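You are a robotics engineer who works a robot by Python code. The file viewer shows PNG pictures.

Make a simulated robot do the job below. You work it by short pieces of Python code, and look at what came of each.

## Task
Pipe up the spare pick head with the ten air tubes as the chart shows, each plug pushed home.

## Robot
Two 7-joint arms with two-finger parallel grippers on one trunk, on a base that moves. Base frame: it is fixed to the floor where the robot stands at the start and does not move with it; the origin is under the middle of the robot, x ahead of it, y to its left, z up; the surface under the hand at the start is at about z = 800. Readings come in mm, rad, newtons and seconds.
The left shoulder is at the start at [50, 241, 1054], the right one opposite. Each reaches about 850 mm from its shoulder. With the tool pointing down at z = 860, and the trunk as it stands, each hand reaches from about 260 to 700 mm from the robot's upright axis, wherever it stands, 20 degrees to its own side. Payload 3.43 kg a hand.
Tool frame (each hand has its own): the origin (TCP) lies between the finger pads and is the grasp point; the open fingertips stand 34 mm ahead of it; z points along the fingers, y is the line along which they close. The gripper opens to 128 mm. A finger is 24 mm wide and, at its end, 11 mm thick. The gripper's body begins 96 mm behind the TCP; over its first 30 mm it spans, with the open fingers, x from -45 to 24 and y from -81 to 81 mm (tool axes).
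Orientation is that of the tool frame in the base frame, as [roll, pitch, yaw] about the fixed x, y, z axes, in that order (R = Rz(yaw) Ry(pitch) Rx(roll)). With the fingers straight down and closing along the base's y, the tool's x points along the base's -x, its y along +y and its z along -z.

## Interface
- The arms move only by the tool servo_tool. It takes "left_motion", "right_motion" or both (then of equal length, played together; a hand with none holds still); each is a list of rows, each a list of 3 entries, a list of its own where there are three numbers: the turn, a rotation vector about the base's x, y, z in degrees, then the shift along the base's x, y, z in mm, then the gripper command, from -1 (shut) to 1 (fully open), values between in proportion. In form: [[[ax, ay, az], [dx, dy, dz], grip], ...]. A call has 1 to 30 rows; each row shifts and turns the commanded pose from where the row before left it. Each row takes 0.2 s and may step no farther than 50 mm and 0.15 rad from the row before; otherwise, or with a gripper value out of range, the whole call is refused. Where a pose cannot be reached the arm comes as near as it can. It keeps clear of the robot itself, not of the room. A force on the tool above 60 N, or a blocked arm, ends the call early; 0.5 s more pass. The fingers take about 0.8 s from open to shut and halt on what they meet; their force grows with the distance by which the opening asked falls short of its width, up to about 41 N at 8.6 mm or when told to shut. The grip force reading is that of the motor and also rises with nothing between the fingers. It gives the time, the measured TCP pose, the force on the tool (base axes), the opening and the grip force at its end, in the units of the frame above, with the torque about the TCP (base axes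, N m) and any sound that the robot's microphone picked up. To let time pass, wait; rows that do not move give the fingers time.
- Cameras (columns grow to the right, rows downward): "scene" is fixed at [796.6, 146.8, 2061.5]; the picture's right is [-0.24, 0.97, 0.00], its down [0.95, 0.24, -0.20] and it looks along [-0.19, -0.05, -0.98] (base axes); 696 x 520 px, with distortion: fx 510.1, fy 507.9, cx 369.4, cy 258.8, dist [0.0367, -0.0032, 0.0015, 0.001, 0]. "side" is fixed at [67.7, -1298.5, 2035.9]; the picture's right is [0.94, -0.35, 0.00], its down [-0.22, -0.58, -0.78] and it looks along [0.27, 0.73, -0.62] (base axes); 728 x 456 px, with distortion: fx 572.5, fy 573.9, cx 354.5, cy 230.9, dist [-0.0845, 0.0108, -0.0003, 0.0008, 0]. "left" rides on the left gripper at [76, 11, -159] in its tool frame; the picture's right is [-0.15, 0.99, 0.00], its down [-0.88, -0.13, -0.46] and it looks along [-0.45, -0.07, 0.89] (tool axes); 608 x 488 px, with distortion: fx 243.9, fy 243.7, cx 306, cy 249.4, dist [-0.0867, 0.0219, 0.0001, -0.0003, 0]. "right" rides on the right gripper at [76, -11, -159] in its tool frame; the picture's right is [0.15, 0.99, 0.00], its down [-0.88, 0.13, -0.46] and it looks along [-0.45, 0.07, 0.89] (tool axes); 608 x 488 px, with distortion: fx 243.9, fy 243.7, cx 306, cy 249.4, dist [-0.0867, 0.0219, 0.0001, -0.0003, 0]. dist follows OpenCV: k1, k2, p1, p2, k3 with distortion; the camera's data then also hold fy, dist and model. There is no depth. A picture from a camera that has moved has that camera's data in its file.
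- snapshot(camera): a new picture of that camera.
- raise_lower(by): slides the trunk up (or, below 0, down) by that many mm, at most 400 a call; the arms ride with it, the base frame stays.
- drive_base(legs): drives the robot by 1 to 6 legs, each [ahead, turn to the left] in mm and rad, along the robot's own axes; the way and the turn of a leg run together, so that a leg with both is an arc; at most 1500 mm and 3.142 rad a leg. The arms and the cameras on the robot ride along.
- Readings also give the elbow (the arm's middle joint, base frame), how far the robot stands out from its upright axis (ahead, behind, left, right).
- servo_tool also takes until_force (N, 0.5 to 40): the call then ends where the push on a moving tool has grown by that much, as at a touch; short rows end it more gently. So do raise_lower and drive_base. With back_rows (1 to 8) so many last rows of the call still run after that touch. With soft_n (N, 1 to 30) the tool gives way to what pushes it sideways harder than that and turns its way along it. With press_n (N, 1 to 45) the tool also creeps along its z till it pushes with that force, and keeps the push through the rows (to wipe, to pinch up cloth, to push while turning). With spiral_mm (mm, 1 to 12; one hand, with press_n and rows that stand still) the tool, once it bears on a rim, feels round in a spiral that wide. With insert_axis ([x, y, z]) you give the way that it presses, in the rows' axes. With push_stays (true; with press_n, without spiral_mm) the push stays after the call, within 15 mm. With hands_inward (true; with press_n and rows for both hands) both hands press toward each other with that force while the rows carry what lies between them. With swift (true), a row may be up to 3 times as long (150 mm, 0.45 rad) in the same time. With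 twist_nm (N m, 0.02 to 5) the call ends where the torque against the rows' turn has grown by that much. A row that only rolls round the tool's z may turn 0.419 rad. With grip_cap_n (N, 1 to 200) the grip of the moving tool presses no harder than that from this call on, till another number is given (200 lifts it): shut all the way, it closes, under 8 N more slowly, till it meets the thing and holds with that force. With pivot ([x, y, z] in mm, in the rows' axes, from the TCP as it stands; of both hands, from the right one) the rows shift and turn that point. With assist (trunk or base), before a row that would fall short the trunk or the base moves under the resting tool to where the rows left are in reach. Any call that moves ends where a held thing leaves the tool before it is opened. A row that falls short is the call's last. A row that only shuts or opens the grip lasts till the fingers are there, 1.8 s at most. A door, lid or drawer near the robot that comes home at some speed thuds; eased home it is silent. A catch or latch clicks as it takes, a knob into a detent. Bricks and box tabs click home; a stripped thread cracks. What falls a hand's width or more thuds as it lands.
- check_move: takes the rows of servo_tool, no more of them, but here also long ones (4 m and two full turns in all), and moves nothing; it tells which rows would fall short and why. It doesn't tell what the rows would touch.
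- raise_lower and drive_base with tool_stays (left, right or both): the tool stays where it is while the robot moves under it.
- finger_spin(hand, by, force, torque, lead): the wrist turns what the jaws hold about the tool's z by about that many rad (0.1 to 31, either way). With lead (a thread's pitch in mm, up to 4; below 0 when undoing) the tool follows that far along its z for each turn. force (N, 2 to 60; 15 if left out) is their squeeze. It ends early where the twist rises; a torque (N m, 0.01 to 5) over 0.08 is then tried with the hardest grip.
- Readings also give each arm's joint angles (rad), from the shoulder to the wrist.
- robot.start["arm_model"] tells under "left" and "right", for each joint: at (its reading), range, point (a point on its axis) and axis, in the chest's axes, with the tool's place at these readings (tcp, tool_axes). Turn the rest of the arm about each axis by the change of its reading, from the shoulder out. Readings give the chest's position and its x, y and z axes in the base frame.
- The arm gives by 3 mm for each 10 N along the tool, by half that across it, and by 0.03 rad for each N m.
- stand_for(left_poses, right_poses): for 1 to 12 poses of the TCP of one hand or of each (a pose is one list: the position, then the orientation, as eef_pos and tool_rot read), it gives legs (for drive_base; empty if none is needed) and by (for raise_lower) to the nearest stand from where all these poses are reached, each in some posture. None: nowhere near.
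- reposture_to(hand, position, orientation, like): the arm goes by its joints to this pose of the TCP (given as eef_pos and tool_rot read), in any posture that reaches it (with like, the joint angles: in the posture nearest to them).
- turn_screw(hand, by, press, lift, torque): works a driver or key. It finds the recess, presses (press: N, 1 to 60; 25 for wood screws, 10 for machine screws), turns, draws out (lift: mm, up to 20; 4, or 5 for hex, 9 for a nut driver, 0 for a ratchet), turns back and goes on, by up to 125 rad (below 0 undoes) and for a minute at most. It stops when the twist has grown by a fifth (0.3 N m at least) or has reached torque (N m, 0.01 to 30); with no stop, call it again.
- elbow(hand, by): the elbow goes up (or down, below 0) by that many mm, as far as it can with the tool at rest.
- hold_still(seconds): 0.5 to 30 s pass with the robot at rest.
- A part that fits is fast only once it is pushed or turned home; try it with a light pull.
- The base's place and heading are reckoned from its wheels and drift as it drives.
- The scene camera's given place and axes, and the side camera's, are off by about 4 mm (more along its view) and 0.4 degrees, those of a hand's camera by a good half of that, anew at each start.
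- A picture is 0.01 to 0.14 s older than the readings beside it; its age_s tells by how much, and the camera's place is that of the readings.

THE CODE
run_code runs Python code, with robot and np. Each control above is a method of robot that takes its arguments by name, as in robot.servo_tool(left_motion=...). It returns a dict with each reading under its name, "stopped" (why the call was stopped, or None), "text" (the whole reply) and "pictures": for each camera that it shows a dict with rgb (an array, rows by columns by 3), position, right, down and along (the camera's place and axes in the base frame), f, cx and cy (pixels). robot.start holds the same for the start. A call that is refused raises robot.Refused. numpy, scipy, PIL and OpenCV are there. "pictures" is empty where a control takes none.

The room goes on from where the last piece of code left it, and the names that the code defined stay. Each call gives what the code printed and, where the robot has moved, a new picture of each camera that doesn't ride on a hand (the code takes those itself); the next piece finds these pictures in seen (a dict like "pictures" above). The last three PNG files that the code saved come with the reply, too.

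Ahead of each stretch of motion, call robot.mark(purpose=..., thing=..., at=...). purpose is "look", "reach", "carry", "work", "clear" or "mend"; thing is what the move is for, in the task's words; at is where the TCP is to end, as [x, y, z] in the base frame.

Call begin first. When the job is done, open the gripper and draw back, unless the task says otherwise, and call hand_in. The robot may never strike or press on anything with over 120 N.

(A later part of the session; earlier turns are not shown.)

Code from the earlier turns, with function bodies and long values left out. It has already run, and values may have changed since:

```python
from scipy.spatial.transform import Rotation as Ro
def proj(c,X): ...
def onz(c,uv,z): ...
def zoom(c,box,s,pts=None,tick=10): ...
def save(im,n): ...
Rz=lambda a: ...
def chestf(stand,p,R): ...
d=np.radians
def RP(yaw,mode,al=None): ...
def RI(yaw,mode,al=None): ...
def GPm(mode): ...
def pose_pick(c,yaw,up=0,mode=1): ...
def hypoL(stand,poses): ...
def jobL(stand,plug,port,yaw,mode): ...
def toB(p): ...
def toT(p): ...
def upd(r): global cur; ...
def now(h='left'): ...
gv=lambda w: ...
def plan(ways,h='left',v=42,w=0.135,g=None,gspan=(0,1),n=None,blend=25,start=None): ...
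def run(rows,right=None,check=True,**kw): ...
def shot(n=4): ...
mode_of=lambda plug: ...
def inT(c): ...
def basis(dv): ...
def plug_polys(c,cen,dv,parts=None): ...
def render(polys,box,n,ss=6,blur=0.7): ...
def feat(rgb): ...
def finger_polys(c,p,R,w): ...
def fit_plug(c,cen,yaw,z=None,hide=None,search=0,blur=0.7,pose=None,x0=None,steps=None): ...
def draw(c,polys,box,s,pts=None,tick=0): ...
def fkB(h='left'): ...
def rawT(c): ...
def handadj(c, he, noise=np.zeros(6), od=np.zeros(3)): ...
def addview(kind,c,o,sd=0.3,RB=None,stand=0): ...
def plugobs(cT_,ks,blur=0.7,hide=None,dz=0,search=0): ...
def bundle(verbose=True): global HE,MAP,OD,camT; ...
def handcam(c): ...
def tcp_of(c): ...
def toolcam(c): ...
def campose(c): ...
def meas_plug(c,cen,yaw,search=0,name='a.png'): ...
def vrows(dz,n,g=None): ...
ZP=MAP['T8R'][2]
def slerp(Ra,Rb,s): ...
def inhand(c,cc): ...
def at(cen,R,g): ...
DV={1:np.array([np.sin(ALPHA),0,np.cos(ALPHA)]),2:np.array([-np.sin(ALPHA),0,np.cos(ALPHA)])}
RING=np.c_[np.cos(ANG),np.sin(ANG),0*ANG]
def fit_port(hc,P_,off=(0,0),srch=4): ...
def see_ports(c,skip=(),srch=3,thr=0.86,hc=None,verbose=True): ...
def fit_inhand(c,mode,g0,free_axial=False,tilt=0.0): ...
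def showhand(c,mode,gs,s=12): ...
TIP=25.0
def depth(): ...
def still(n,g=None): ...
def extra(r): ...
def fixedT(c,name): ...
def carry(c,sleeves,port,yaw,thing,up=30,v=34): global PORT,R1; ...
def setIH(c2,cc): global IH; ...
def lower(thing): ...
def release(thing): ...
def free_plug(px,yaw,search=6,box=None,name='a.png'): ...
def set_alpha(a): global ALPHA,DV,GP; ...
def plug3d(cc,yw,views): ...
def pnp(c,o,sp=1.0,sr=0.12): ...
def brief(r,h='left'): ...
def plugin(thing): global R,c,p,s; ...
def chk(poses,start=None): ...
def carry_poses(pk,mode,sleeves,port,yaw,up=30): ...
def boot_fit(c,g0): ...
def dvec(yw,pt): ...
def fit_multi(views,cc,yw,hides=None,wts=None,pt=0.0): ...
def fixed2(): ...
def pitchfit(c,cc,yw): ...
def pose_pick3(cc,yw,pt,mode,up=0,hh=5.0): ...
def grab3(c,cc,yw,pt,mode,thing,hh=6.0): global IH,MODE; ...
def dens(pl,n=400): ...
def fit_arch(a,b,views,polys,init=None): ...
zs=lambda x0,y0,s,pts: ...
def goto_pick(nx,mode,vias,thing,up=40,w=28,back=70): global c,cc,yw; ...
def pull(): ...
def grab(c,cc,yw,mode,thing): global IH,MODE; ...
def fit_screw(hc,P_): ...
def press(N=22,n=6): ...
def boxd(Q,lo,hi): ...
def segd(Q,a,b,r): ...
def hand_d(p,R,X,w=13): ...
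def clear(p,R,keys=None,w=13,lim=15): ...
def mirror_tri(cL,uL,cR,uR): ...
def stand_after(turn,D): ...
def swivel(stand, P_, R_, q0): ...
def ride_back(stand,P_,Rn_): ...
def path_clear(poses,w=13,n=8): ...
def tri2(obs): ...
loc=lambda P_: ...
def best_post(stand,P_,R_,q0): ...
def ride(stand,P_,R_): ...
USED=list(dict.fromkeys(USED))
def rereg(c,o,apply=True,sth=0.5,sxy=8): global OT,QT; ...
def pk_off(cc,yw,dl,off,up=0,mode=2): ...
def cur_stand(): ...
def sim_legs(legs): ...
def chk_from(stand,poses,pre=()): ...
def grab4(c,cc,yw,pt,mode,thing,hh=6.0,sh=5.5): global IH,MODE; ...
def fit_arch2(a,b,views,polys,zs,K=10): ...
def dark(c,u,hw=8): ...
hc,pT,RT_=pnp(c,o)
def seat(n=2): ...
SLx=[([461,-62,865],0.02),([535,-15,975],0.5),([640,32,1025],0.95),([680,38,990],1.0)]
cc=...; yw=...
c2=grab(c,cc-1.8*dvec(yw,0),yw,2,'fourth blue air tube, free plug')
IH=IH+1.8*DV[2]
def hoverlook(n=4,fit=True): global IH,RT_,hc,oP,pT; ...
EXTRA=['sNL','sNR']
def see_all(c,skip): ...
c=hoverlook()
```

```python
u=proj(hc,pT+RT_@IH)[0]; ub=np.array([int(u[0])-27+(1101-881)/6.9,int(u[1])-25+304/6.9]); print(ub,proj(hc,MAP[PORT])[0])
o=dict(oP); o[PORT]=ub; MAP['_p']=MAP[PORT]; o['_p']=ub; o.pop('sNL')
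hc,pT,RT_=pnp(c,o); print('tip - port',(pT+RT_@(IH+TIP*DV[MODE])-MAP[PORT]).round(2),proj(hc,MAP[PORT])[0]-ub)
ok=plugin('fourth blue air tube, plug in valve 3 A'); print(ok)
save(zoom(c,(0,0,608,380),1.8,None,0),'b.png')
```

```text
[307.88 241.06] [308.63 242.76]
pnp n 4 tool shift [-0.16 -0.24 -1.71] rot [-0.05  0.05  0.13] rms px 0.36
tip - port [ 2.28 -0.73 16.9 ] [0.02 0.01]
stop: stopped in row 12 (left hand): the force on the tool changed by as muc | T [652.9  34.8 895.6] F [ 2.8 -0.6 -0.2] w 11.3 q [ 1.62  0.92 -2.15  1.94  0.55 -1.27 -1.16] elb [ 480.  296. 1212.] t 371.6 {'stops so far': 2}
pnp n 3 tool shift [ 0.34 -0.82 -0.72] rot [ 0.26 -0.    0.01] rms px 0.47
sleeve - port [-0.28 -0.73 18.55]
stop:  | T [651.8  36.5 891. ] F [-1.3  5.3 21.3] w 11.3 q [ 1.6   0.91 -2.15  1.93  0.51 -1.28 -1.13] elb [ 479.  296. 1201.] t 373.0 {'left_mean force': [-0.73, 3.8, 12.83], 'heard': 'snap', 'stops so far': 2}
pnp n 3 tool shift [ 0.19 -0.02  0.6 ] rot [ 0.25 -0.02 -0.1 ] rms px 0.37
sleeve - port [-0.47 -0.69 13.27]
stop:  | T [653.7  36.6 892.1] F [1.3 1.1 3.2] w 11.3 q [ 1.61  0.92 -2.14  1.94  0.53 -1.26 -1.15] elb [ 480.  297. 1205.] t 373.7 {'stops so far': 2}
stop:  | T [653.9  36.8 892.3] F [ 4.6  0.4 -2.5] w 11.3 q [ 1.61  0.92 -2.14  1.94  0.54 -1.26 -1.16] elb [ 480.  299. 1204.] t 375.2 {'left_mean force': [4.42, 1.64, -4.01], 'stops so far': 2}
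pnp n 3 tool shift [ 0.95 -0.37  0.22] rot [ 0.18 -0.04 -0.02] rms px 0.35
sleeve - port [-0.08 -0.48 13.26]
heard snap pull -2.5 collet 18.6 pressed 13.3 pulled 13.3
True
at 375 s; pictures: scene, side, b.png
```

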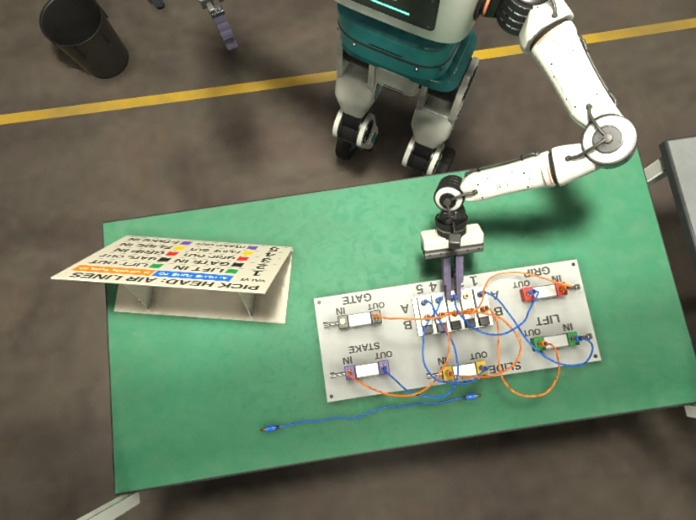

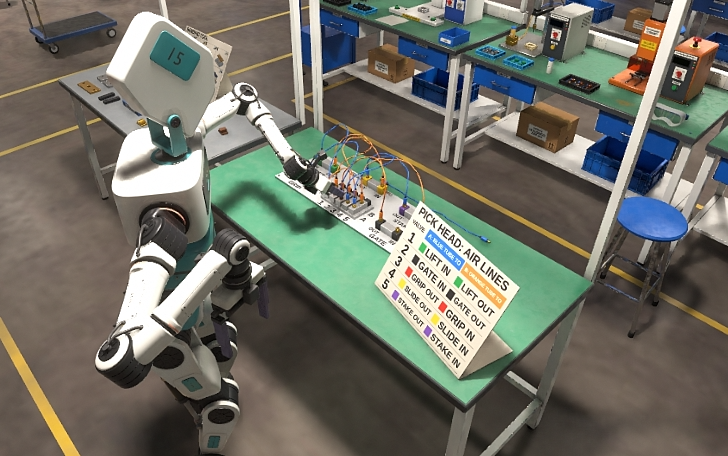

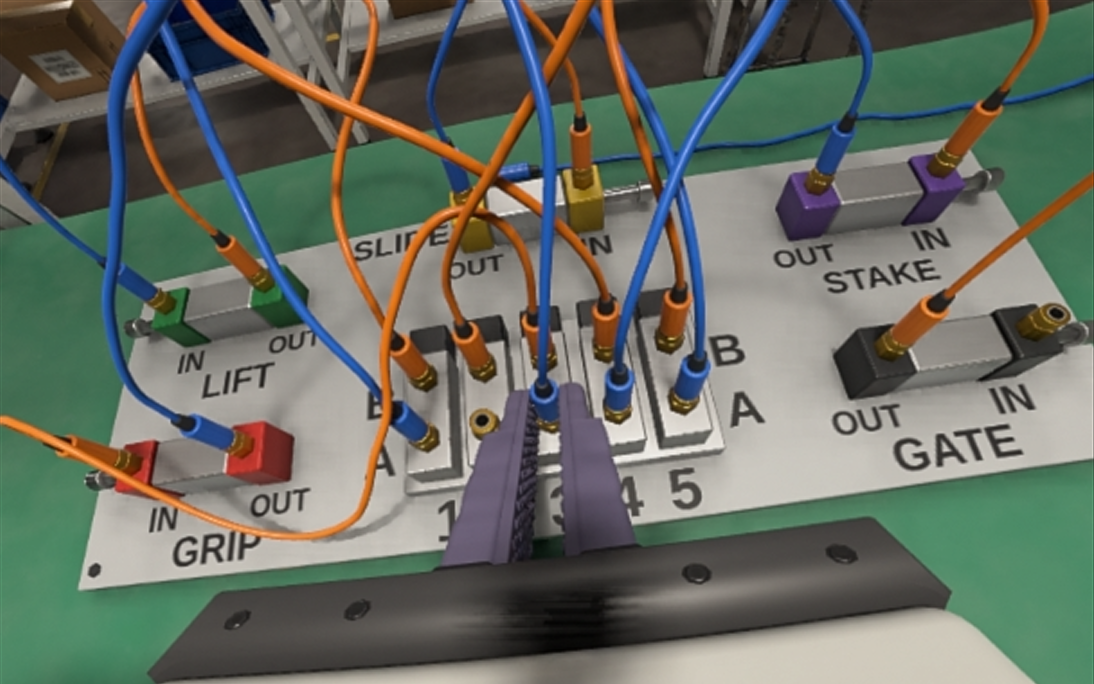

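```python
set_alpha(45); c9,y9=free_plug((270,429),-90,search=4,name=None)
LEGS3=[[50,-0.5],[165,0]]; sE=sim_legs(LEGS3); print('stand',np.round(sE,2),np.degrees(sE[2]))
pk=pose_pick(c9,y9+d(8),0,2); g=GPm(2); p,R=now()
def pitchup(Rp,yaw,deg): return Ro.from_rotvec(np.array([-np.sin(yaw),np.cos(yaw),0])*-d(deg)).as_matrix()@Rp
Rh=pitchup(RP(d(-75),2),d(-75),30); print(Rh[:,2])
endr=(np.array([790,-400,1135.]),RP(d(-72),2)); trav=ride_back(sE,*endr); print('ride start',trav[0].round(),trav[1][:,2])
pre=[(p-75*R[:,2],R),(np.array([610,70,1075.]),slerp(R,trav[1],0.4)),trav]
down=[(np.array([890,-405,1000.]),slerp(endr[1],pk[1],0.7)),(pk[0]+[0,0,90],pk[1]),(pk[0]+[0,0,45],pk[1]),pk]
up=[at([914,-425,880],pk[1],g),at([915,-390,1100],slerp(pk[1],Rh,0.4),g),at([905,-345,1330],Rh,g),at([830,-340,1385],Rh,g),at([690,-340,1385],Rh,g)]
print(chk_from(sE,down+up,pre=pre)); print(path_clear([endr]+down,28))
hang=ride(sim_legs([]),*up[-1]) if False else None
pc,Rc=chestf(sE,*up[-1]); s0=sim_legs([]); back_=(Rz(s0[2])@pc+[s0[0],s0[1],s0[3]],Rz(s0[2])@Rc); print('after ride back',(back_[0]+back_[1]@g).round(),back_[1][:,2])
RG=RI(d(-12),2)
lay=[at([515,75,1290],slerp(back_[1],RG,0.1),g),at([545,-10,1160],slerp(back_[1],RG,0.35),g),at([615,-135,1030],slerp(back_[1],RG,0.75),g),at([685,-222,950],RG,g),at(MAP['GATE_IN']+[0,0,40],RG,g),at(MAP['GATE_IN']+[0,0,12],RG,g)]
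print(chk(pre+[ride_back(sE,*q) for q in down+up]+lay)[:400])
for q in (pk,up[2],up[-1]): print(best_post(sE,*q,[1.25,0.78,-1.37,0.6,2.05,-0.9,-0.97]))
print('cam at pick',(pk[0]+pk[1]@[82,11,-172]).round())
```

```text
free plug [ 914.  -429.7  806.4] -89.4 0.067
stand [ 123.22 -151.01   -1.07 1210.  ] -61.54161980568523
[ 0.25 -0.93 -0.26]
ride start [ 716.  132. 1135.] [ 0.51 -0.49 -0.71]
ok
{}
after ride back [ 599.  136. 1385.] [ 0.67 -0.7  -0.26]
every row is in reach
(np.float64(0.61), [0.67, 0.81, -0.19, 0.65, 1.45, -1.0, -1.13], [626.0, -105.0, 1053.0])
(np.float64(0.9), [1.41, 1.52, -0.68, 1.25, 1.96, -1.1, -0.52], [645.0, 41.0, 1221.0])
None
cam at pick [ 895. -232.  898.]
at 375 s; pictures: scene, side
```

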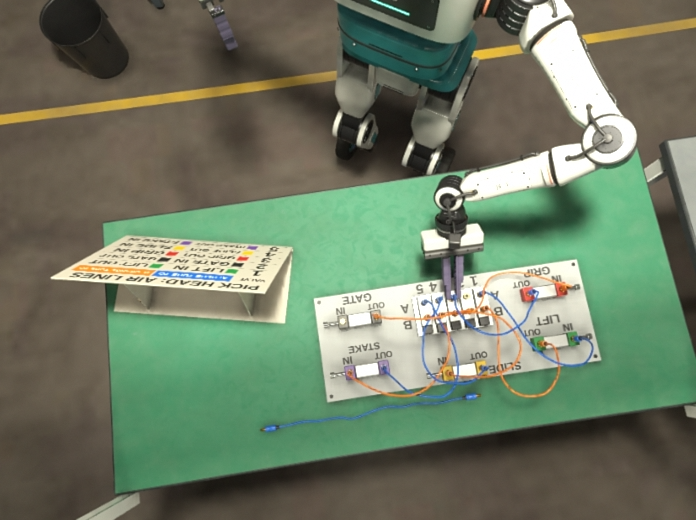

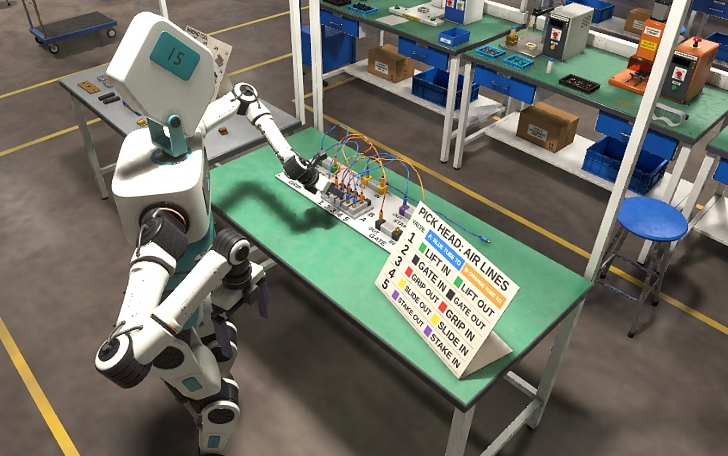

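```python
release('fourth blue air tube, plug in valve 3 A')
p,R=now(); robot.mark(purpose='reach',thing='last blue air tube, right plug',at=toB(pk[0]).tolist())
pre=[(p-75*R[:,2],R),(np.array([600,60,1060.]),slerp(R,trav[1],0.35)),trav]
r=run(plan(pre,g=gv(28),gspan=(0.4,0.8)))
r=upd(robot.drive_base(legs=LEGS3)); brief(r); print(r['stopped'],r['robot x, y, heading'],sim_legs([]))
c=shot(3); hc=handcam(c); pts=np.array([proj(hc,MAP[k])[0] for k in ['sFR','sNR','GATE_IN','T9R']]); print(pts)
save(zoom(c,(0,0,608,380),2,pts,50),'a.png')
```

```text
stop:  | T [653.3  36.8 892.4] F [-0.1 -0.2 -0.1] w 20.4 q [ 1.61  0.92 -2.14  1.94  0.55 -1.25 -1.17] elb [ 482.  297. 1206.] t 376.4 {'left_mean force': [0.51, 0.19, -1.02], 'stops so far': 2}
stop:  | T [ 713.4  128.6 1134.6] F [ 1.   0.2 -0.3] w 28.4 q [ 1.81  1.5  -1.54  1.75  1.58 -1.05  0.08] elb [ 382.  443. 1221.] t 381.5 {'stops so far': 2}
stop:  | T [ 774.4 -417.6 1132.7] F [ 0.1  0.3 -0.3] w 28.4 q [ 1.81  1.5  -1.54  1.75  1.58 -1.05  0.08] elb [ 646.   21. 1221.] t 384.6 {'stops so far': 2}
None [167.2, -92.2, -0.7] (np.float64(117.65292189962918), np.float64(-149.94341139278464), np.float64(-1.09310389261976), 1211.7)
[[   430.44   -310.58]
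 [  -298.65  -1218.34]
 [ -2019.09 -10218.95]
 [   378.37     25.19]]
at 385 s; pictures: scene, side, a.png
```

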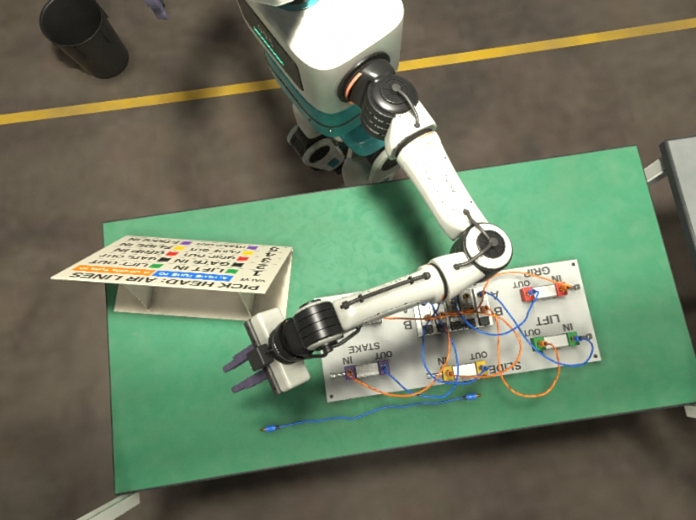

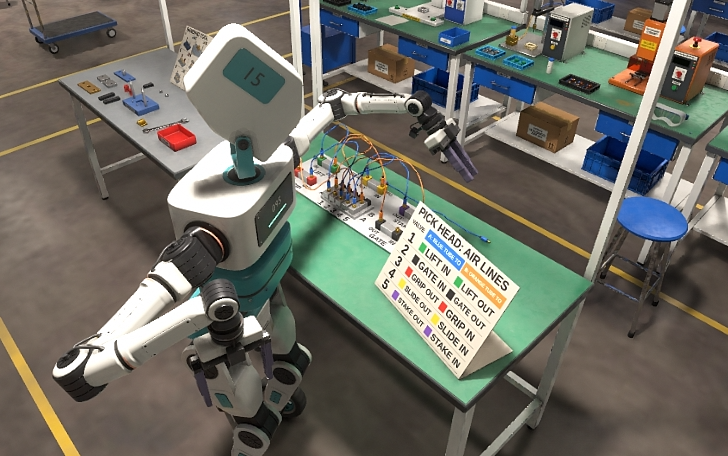

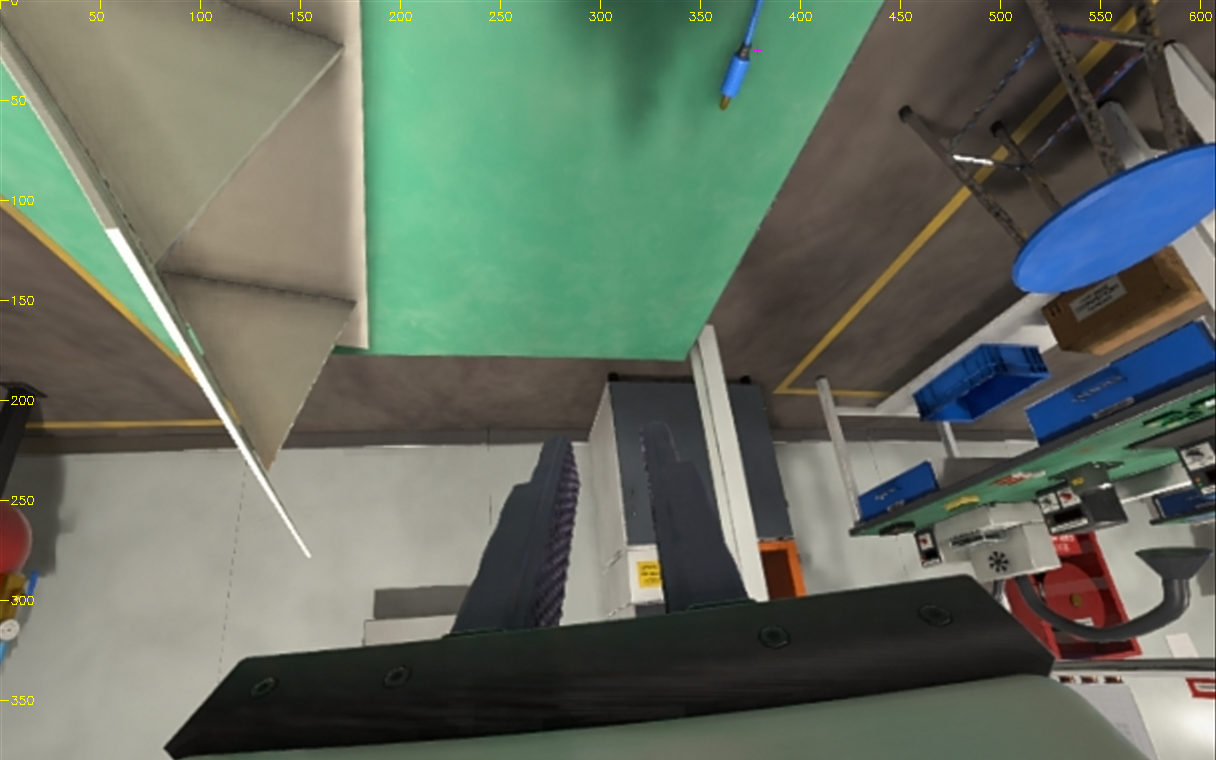

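```python
hc=handcam(c); g0=onz(hc,(368,37),ZP)[0]; cc,yw,im=meas_plug(c,g0,y9,search=4,name='b.png')
MAP['T9R']=c9.copy(); rereg(c,{'T9R':proj(hc,cc)[0]},sth=1.5,sxy=5); print(sim_legs([]),now()[0])
cc,yw,im=meas_plug(c,c9,y9,search=3,name=None)
p,R=now()
for dl in (8,12):
    pk=pose_pick(c9,y9+d(dl),0,2)
    down=[(np.array([885,-410,1000.]),slerp(R,pk[1],0.7)),(pk[0]+[0,0,90],pk[1]),(pk[0]+[0,0,45],pk[1]),pk]
    print(dl,chk(down+up)[:300],best_post(sim_legs([]),*pk,[1.25,0.78,-1.37,0.6,2.05,-0.9,-0.97]),(pk[0]+pk[1]@[82,11,-172]).round())
```

```text
plug [ 904.8 -446.8  806.4] -90.2 was [ 905.7 -446.7  806.4] -89.4 err 0.083
drift [ 2.87 -0.11  1.25 -0.05] at tool [ 8.6 14.3  0. ] res px [0. 0.]
(np.float64(120.5240227666501), np.float64(-150.04952586147982), np.float64(-1.071243823461936), 1211.7) [ 782.97 -403.32 1132.7 ]
plug [ 914.  -429.7  806.4] -88.9 was [ 914.  -429.7  806.4] -89.4 err 0.083
8 every row is in reach (np.float64(0.56), [0.7, 0.8, -0.18, 0.6, 1.44, -1.01, -1.16], [624.0, -111.0, 1057.0]) [ 895. -232.  898.]
12 every row is in reach (np.float64(0.7), [0.62, 0.82, -0.19, 0.73, 1.42, -0.94, -1.01], [620.0, -94.0, 1048.0]) [ 881. -234.  898.]
at 385 s; pictures: scene, side, b.png
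```

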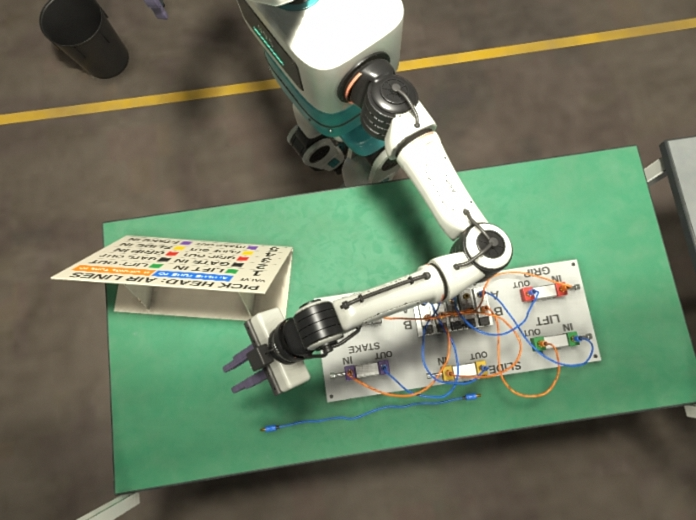

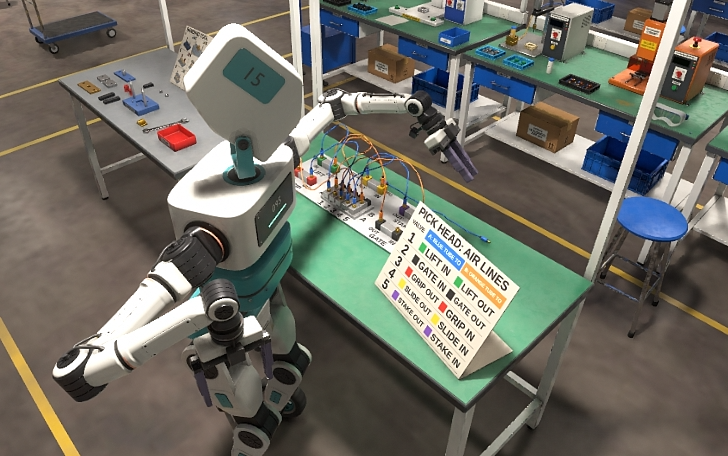

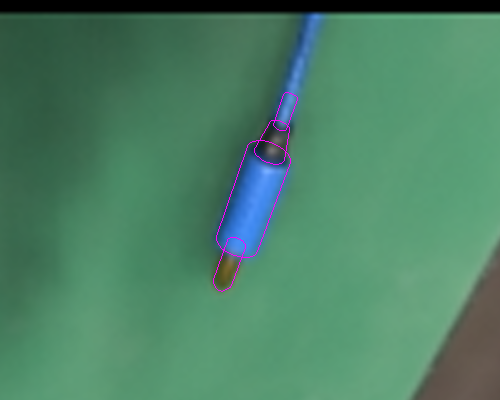

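```python
pk=pose_pick(c9,y9+d(8),0,2)
robot.mark(purpose='reach',thing='last blue air tube, right plug',at=toB(pk[0]).tolist())
r=run(plan([(np.array([885,-410,1000.]),slerp(R,pk[1],0.7)),(pk[0]+[0,0,90],pk[1]),(pk[0]+[0,0,45],pk[1])]))
c=shot(); cc,yw,im=meas_plug(c,c9,y9,search=5,name='b.png'); pitchfit(c,cc,yw); save(zoom(c,(0,0,608,330),2,None,50),'a.png')
```

```text
stop:  | T [ 911.1 -412.5  880.9] F [ 0.6 -0.2 -0.4] w 28.4 q [ 1.16  1.11 -1.53  0.78  2.45 -0.72 -1.16] elb [ 660.  -75. 1150.] t 386.8 {'stops so far': 2}
plug [ 916.5 -429.   806.4] -88.7 was [ 914.  -429.7  806.4] -89.4 err 0.122
pitch fit [ 916.5 -428.9  806.6] [-88.8  -1.1] 0.12
at 387 s; pictures: scene, side, b.png, a.png
```

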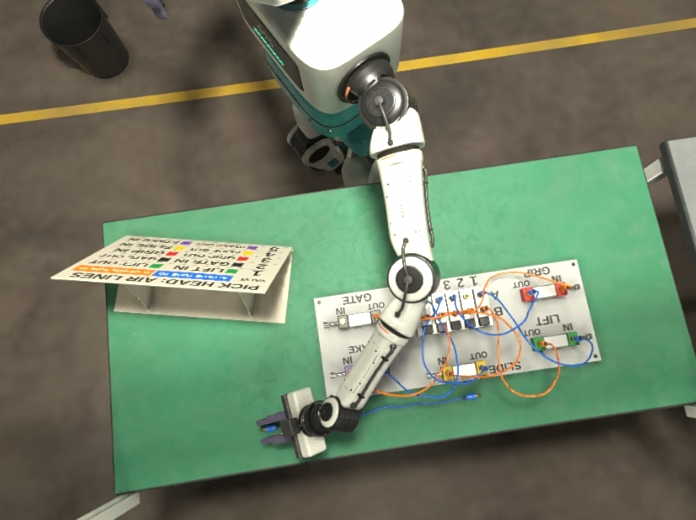

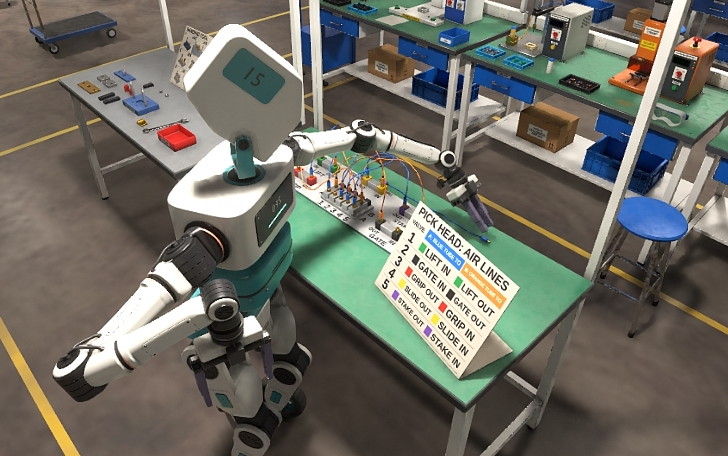

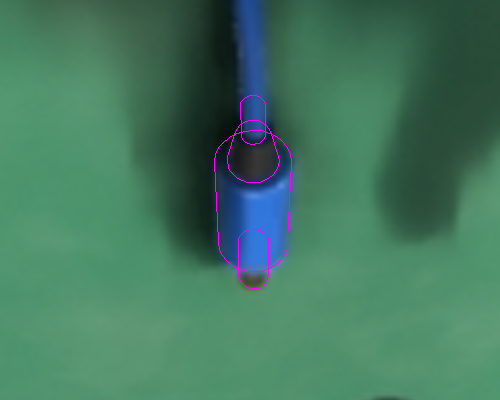

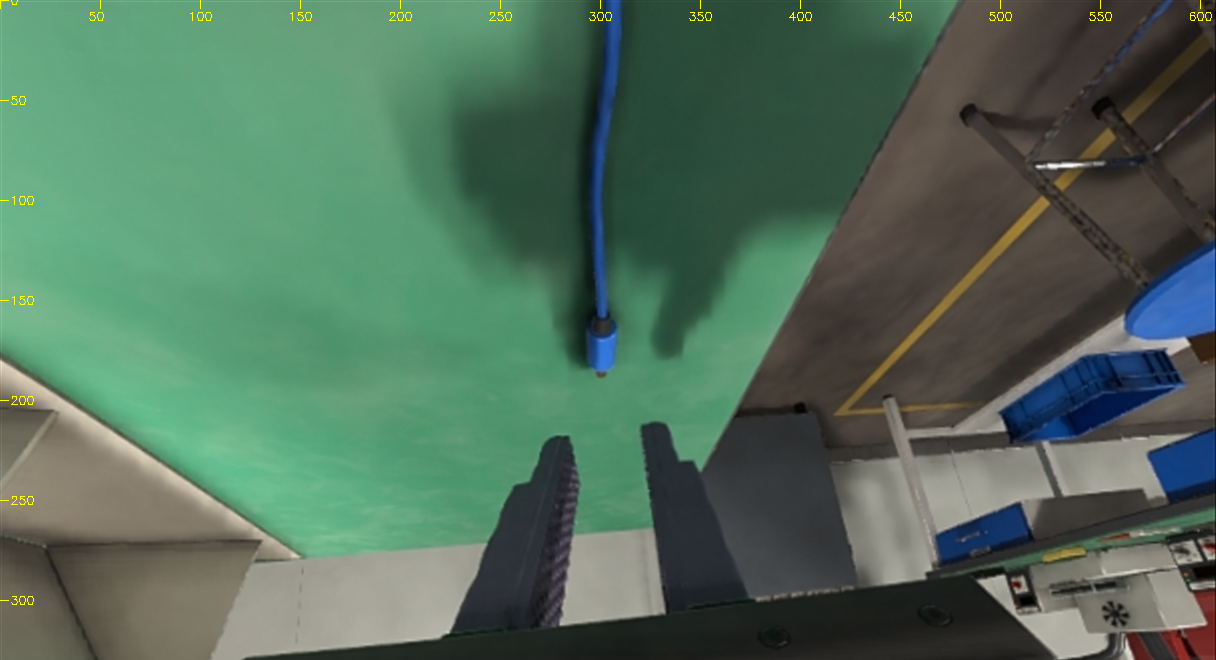

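```python
yw_=yw+d(7.5); cc_=cc-1.8*dvec(yw,0)-2*np.array([1,0,0])
c2=grab(c,cc_,yw_,2,'last blue air tube, right plug'); IH=IH+1.8*DV[2]; print(IH)
p,R=campose(c2)
robot.mark(purpose='carry',thing='last blue air tube, plug to GATE IN',at=toB(at(MAP['GATE_IN']+[0,0,40],RG,IH)[0]).tolist())
up=[at([914,-428,880],R,IH),at([918,-400,1100],slerp(R,Rh,0.4),IH),at([912,-360,1300],Rh,IH),at([885,-350,1385],Rh,IH)]
r=run(plan(up,v=38,w=0.13,start=(p,R)))
F2=fixed2(); save(zoom(F2[1],(330,0,560,280),4,None,20),'a.png'); save(zoom(F2[0],(200,260,500,500),4,None,20),'b.png')
```

```text
stop:  | T [ 911.8 -409.2  831.9] F [0.2 0.5 0.9] w 28.4 q [ 1.03  1.   -1.43  0.6   2.53 -0.74 -1.32] elb [ 654.  -97. 1120.] t 388.2 {'stops so far': 2}
stop:  | T [ 911.8 -409.4  832.3] F [0.5 0.5 0.1] w 11.5 q [ 1.04  1.01 -1.44  0.61  2.52 -0.74 -1.3 ] elb [ 652.  -98. 1121.] t 389.2 {'stops so far': 2}
dz 0.3 hh 5.57 sh 3.97
[ 4.03  0.   34.19]
stop:  | T [ 875.7 -320.9 1393.9] F [-0.8 -0.1  0.8] w 11.5 q [ 1.81  1.45 -0.92  1.23  1.84 -1.2  -0.42] elb [ 650.   22. 1235.] t 393.2 {'stops so far': 2}
at 395 s; pictures: scene, side, a.png, b.png
```

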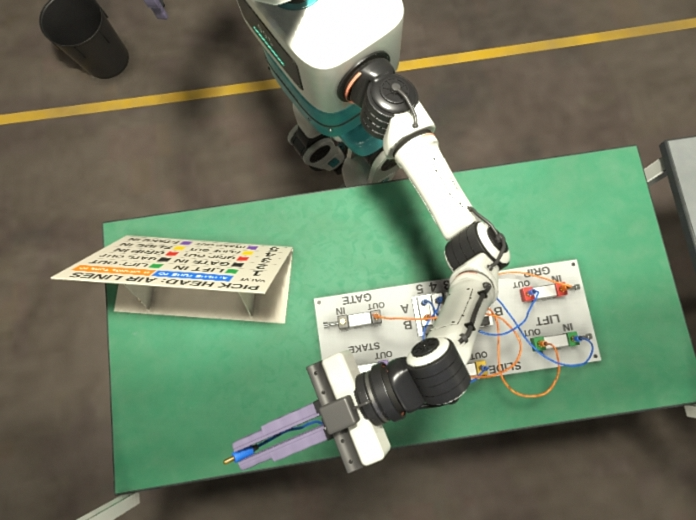

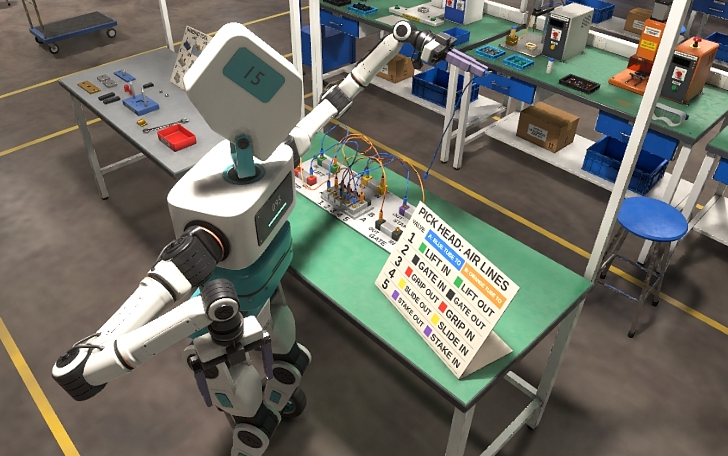

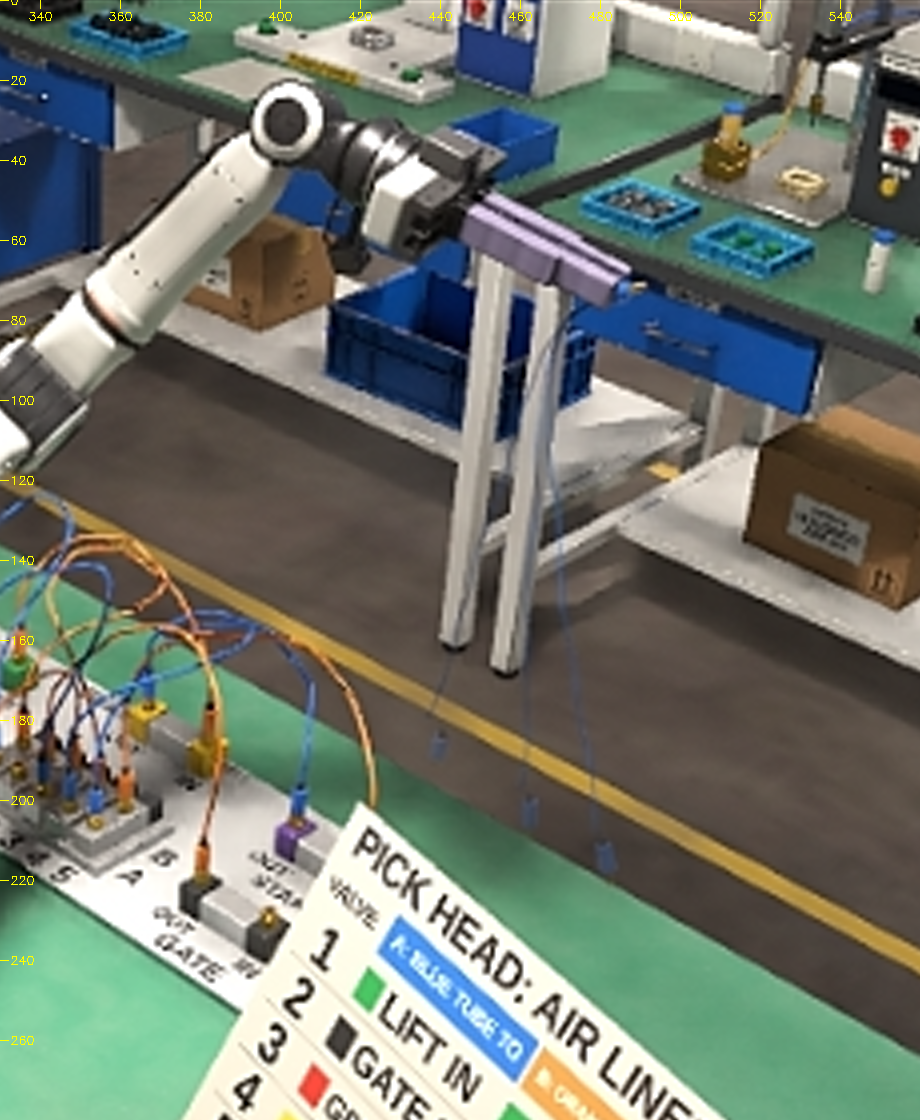

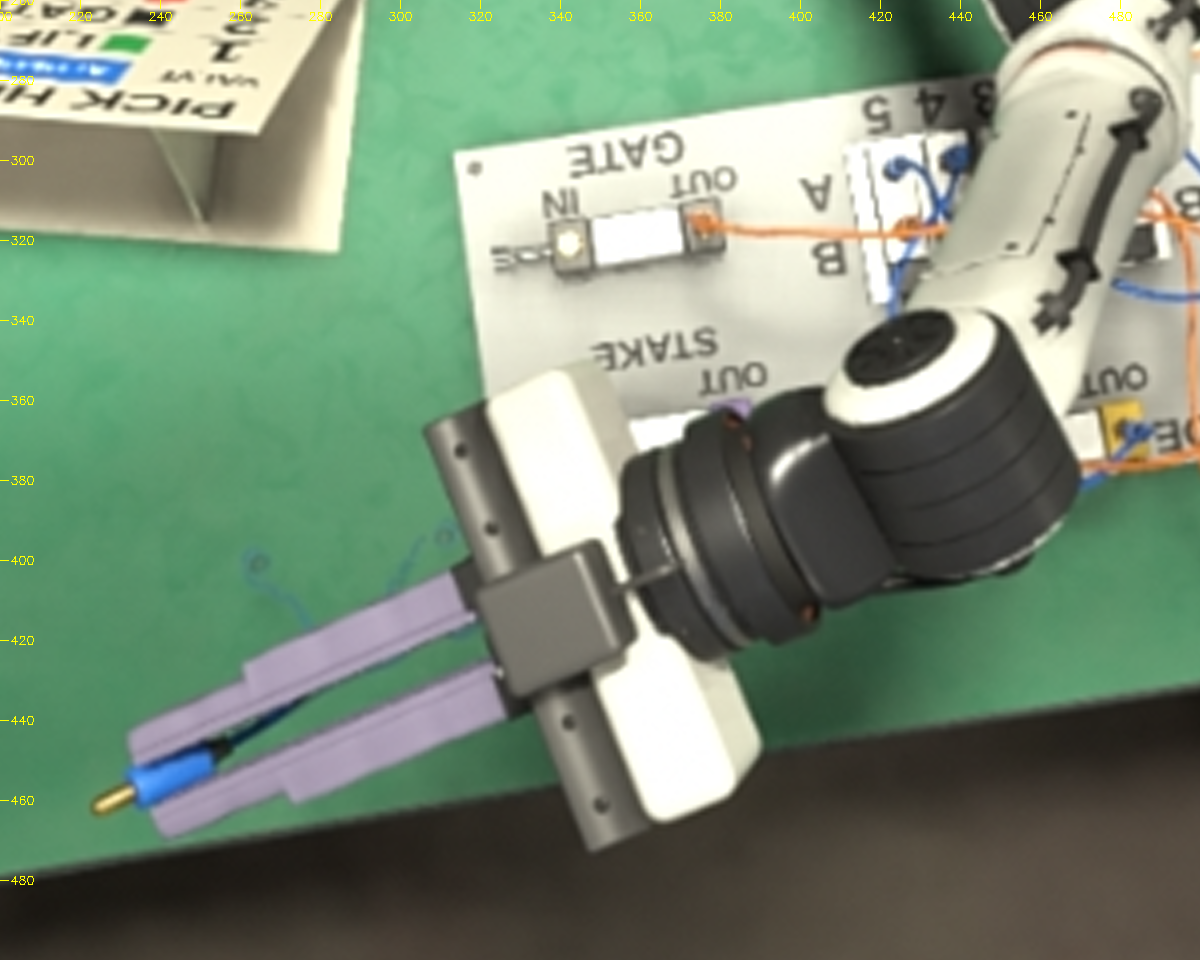

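```python
import time
def snap1(cam):
    r=robot.snapshot(camera=cam); return r['pictures'][cam], r.get('clock')
def seq(cam,n=8):
    out=[snap1(cam) for i in range(n)]; print([t for _,t in out]); return [c_ for c_,_ in out]
r=upd(robot.hold_still(seconds=2)); print(r['clock'])
S_=seq('side',8); A=np.stack([c_['rgb'].astype(float) for c_ in S_]); med=np.median(A,0); dif=np.abs(A-med).sum(-1); idx=dif.argmax(0)
comp=np.take_along_axis(A,idx[None,...,None],0)[0].astype(np.uint8); e=dict(S_[0]); e['rgb']=comp
save(zoom(e,(380,40,540,260),5,None,20),'a.png')
```

```text
399.6
[None, None, None, None, None, None, None, None]
at 402 s; pictures: scene, side, a.png
```

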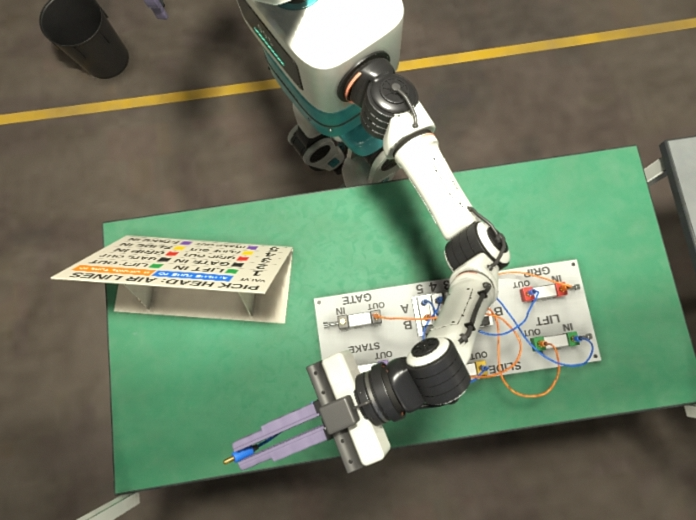

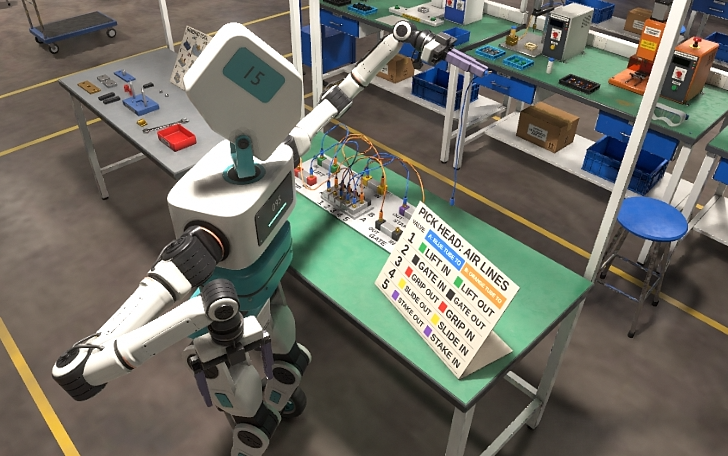

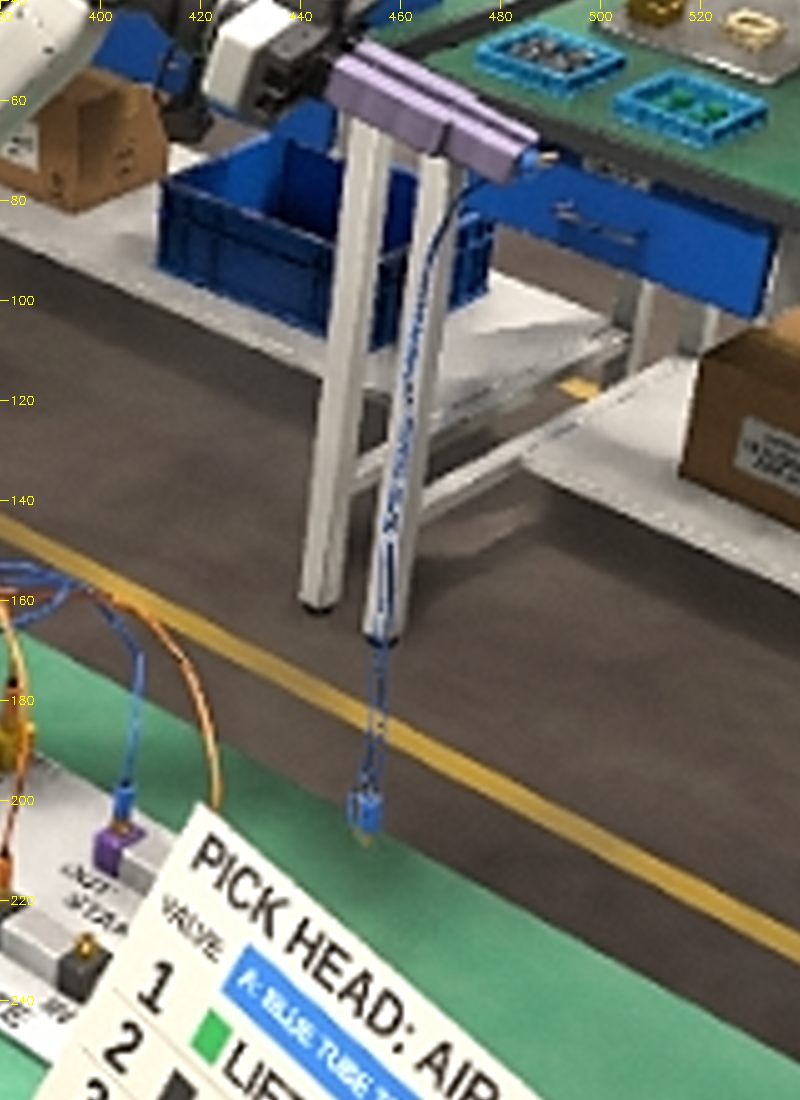

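```python
p,R=now(); sl=p+R@IH; hz=-np.array([R[0,2],R[1,2],0]); hz/=np.linalg.norm(hz)
best=min(((np.linalg.norm(proj(F2[1],sl+b*hz-[0,0,h])[0]-[453,202.5]),b,h) for b in range(0,120,2) for h in range(400,490,2))); print(sl.round(),best,(sl+best[1]*hz-[0,0,best[2]]).round())
off=best[1]*hz-[0,0,best[2]]
tgt=at([690,-345,1385],Rh,IH); LB=[[-165,0],[-50,0.5]]; s0=sim_legs([]); pc,_=chestf(s0,np.array([690,-345,1385])+off,Rh)
for lg in ([],[[-55,0]],[[-110,0]],[[-165,0]],[[-165,0],[-25,.25]],LB):
    s_=sim_legs(lg); print((Rz(s_[2])@pc+[s_[0],s_[1],s_[3]]).round(),np.round(s_,2))
```

```text
[ 884. -352. 1381.] (np.float64(0.23234236968711627), 40, 464) [ 874. -314.  917.]
[ 680. -306.  921.] [ 120.79 -150.47   -1.07 1213.5 ]
[ 653. -258.  921.] [  94.44 -102.2    -1.07 1213.5 ]
[ 627. -210.  921.] [  68.09  -53.92   -1.07 1213.5 ]
[ 601. -162.  921.] [  41.75   -5.64   -1.07 1213.5 ]
[607.   2. 921.] [  27.17   14.59   -0.82 1213.5 ]
[573. 162. 921.] [   8.04   30.58   -0.57 1213.5 ]
at 402 s; pictures: none, as the robot has not moved
```

```python
r=run(plan([tgt],n=14))
r=upd(robot.drive_base(legs=LB)); brief(r); print(r['stopped'],r['robot x, y, heading'],sim_legs([]))
p,R=now(); print((p+R@IH).round(),R[:,2])
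c=shot(2); hc=handcam(c); pts=np.array([proj(hc,MAP[k])[0] for k in ['sFR','sNR','GATE_IN','A2','sNL']]); print(pts)
save(zoom(c,(0,0,608,380),2,pts,50),'a.png')
```

```text
stop:  | T [ 681.2 -313.1 1401.7] F [ 0.3  0.1 -0.5] w 11.5 q [ 1.82  1.66 -0.79  1.98  1.76 -1.22  0.23] elb [ 624.   80. 1220.] t 404.9 {'stops so far': 2}
stop:  | T [ 576.2  172.  1402.7] F [ 0.5 -0.8 -0.5] w 11.5 q [ 1.82  1.66 -0.79  1.98  1.76 -1.22  0.23] elb [ 325.  488. 1221.] t 408.1 {'stops so far': 2}
None [-5.3, 37.8, -0.177] (np.float64(6.935992413510573), np.float64(33.67311662031724), np.float64(-0.548243823461936), 1209.4)
[ 599.  149. 1390.] [ 0.68 -0.68 -0.26]
[[    236.82     -10.89]
 [    127.98     -71.03]
 [    174.52     -47.93]
 [    183.05    -750.18]
 [-743791.77 5126087.64]]
at 409 s; pictures: scene, side, a.png
```

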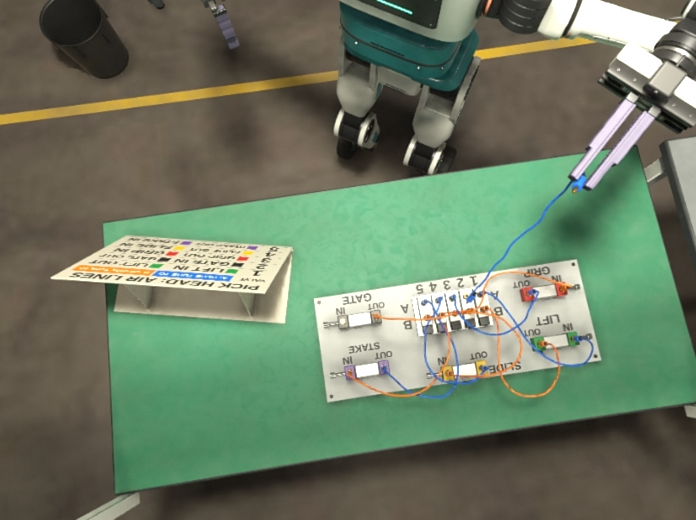

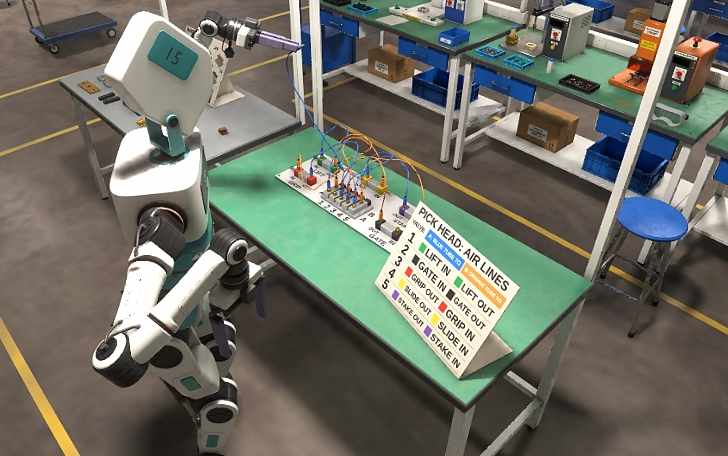

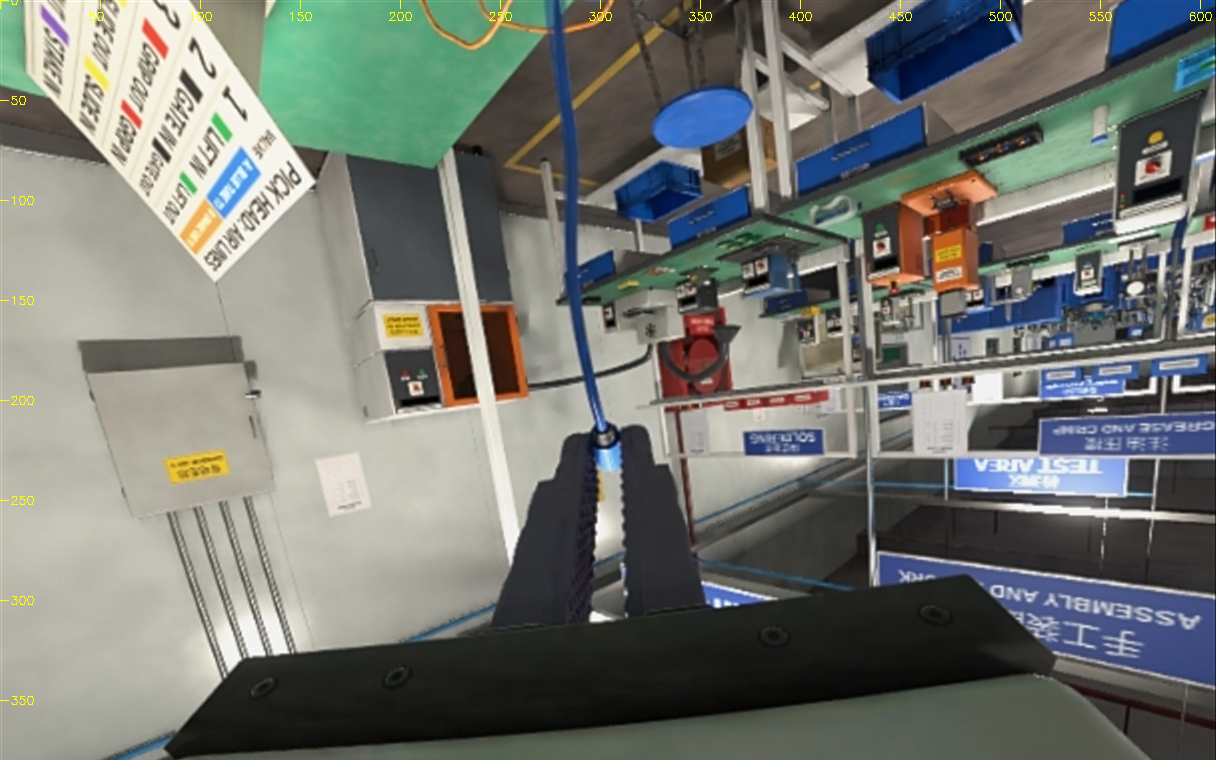

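```python
S_=seq('scene',8)
def compo(S_):
    A=np.stack([c_['rgb'].astype(float) for c_ in S_]); med=np.median(A,0); idx=np.abs(A-med).sum(-1).argmax(0); e=dict(S_[0]); e['rgb']=np.take_along_axis(A,idx[None,...,None],0)[0].astype(np.uint8); return e
save(zoom(compo(S_),(400,150,640,360),4.5,None,20),'a.png')
S2=seq('side',6); save(zoom(compo(S2),(250,30,400,230),5.5,None,20),'b.png')
```

```text
[None, None, None, None, None, None, None, None]
[None, None, None, None, None, None]
at 416 s; pictures: a.png, b.png
```

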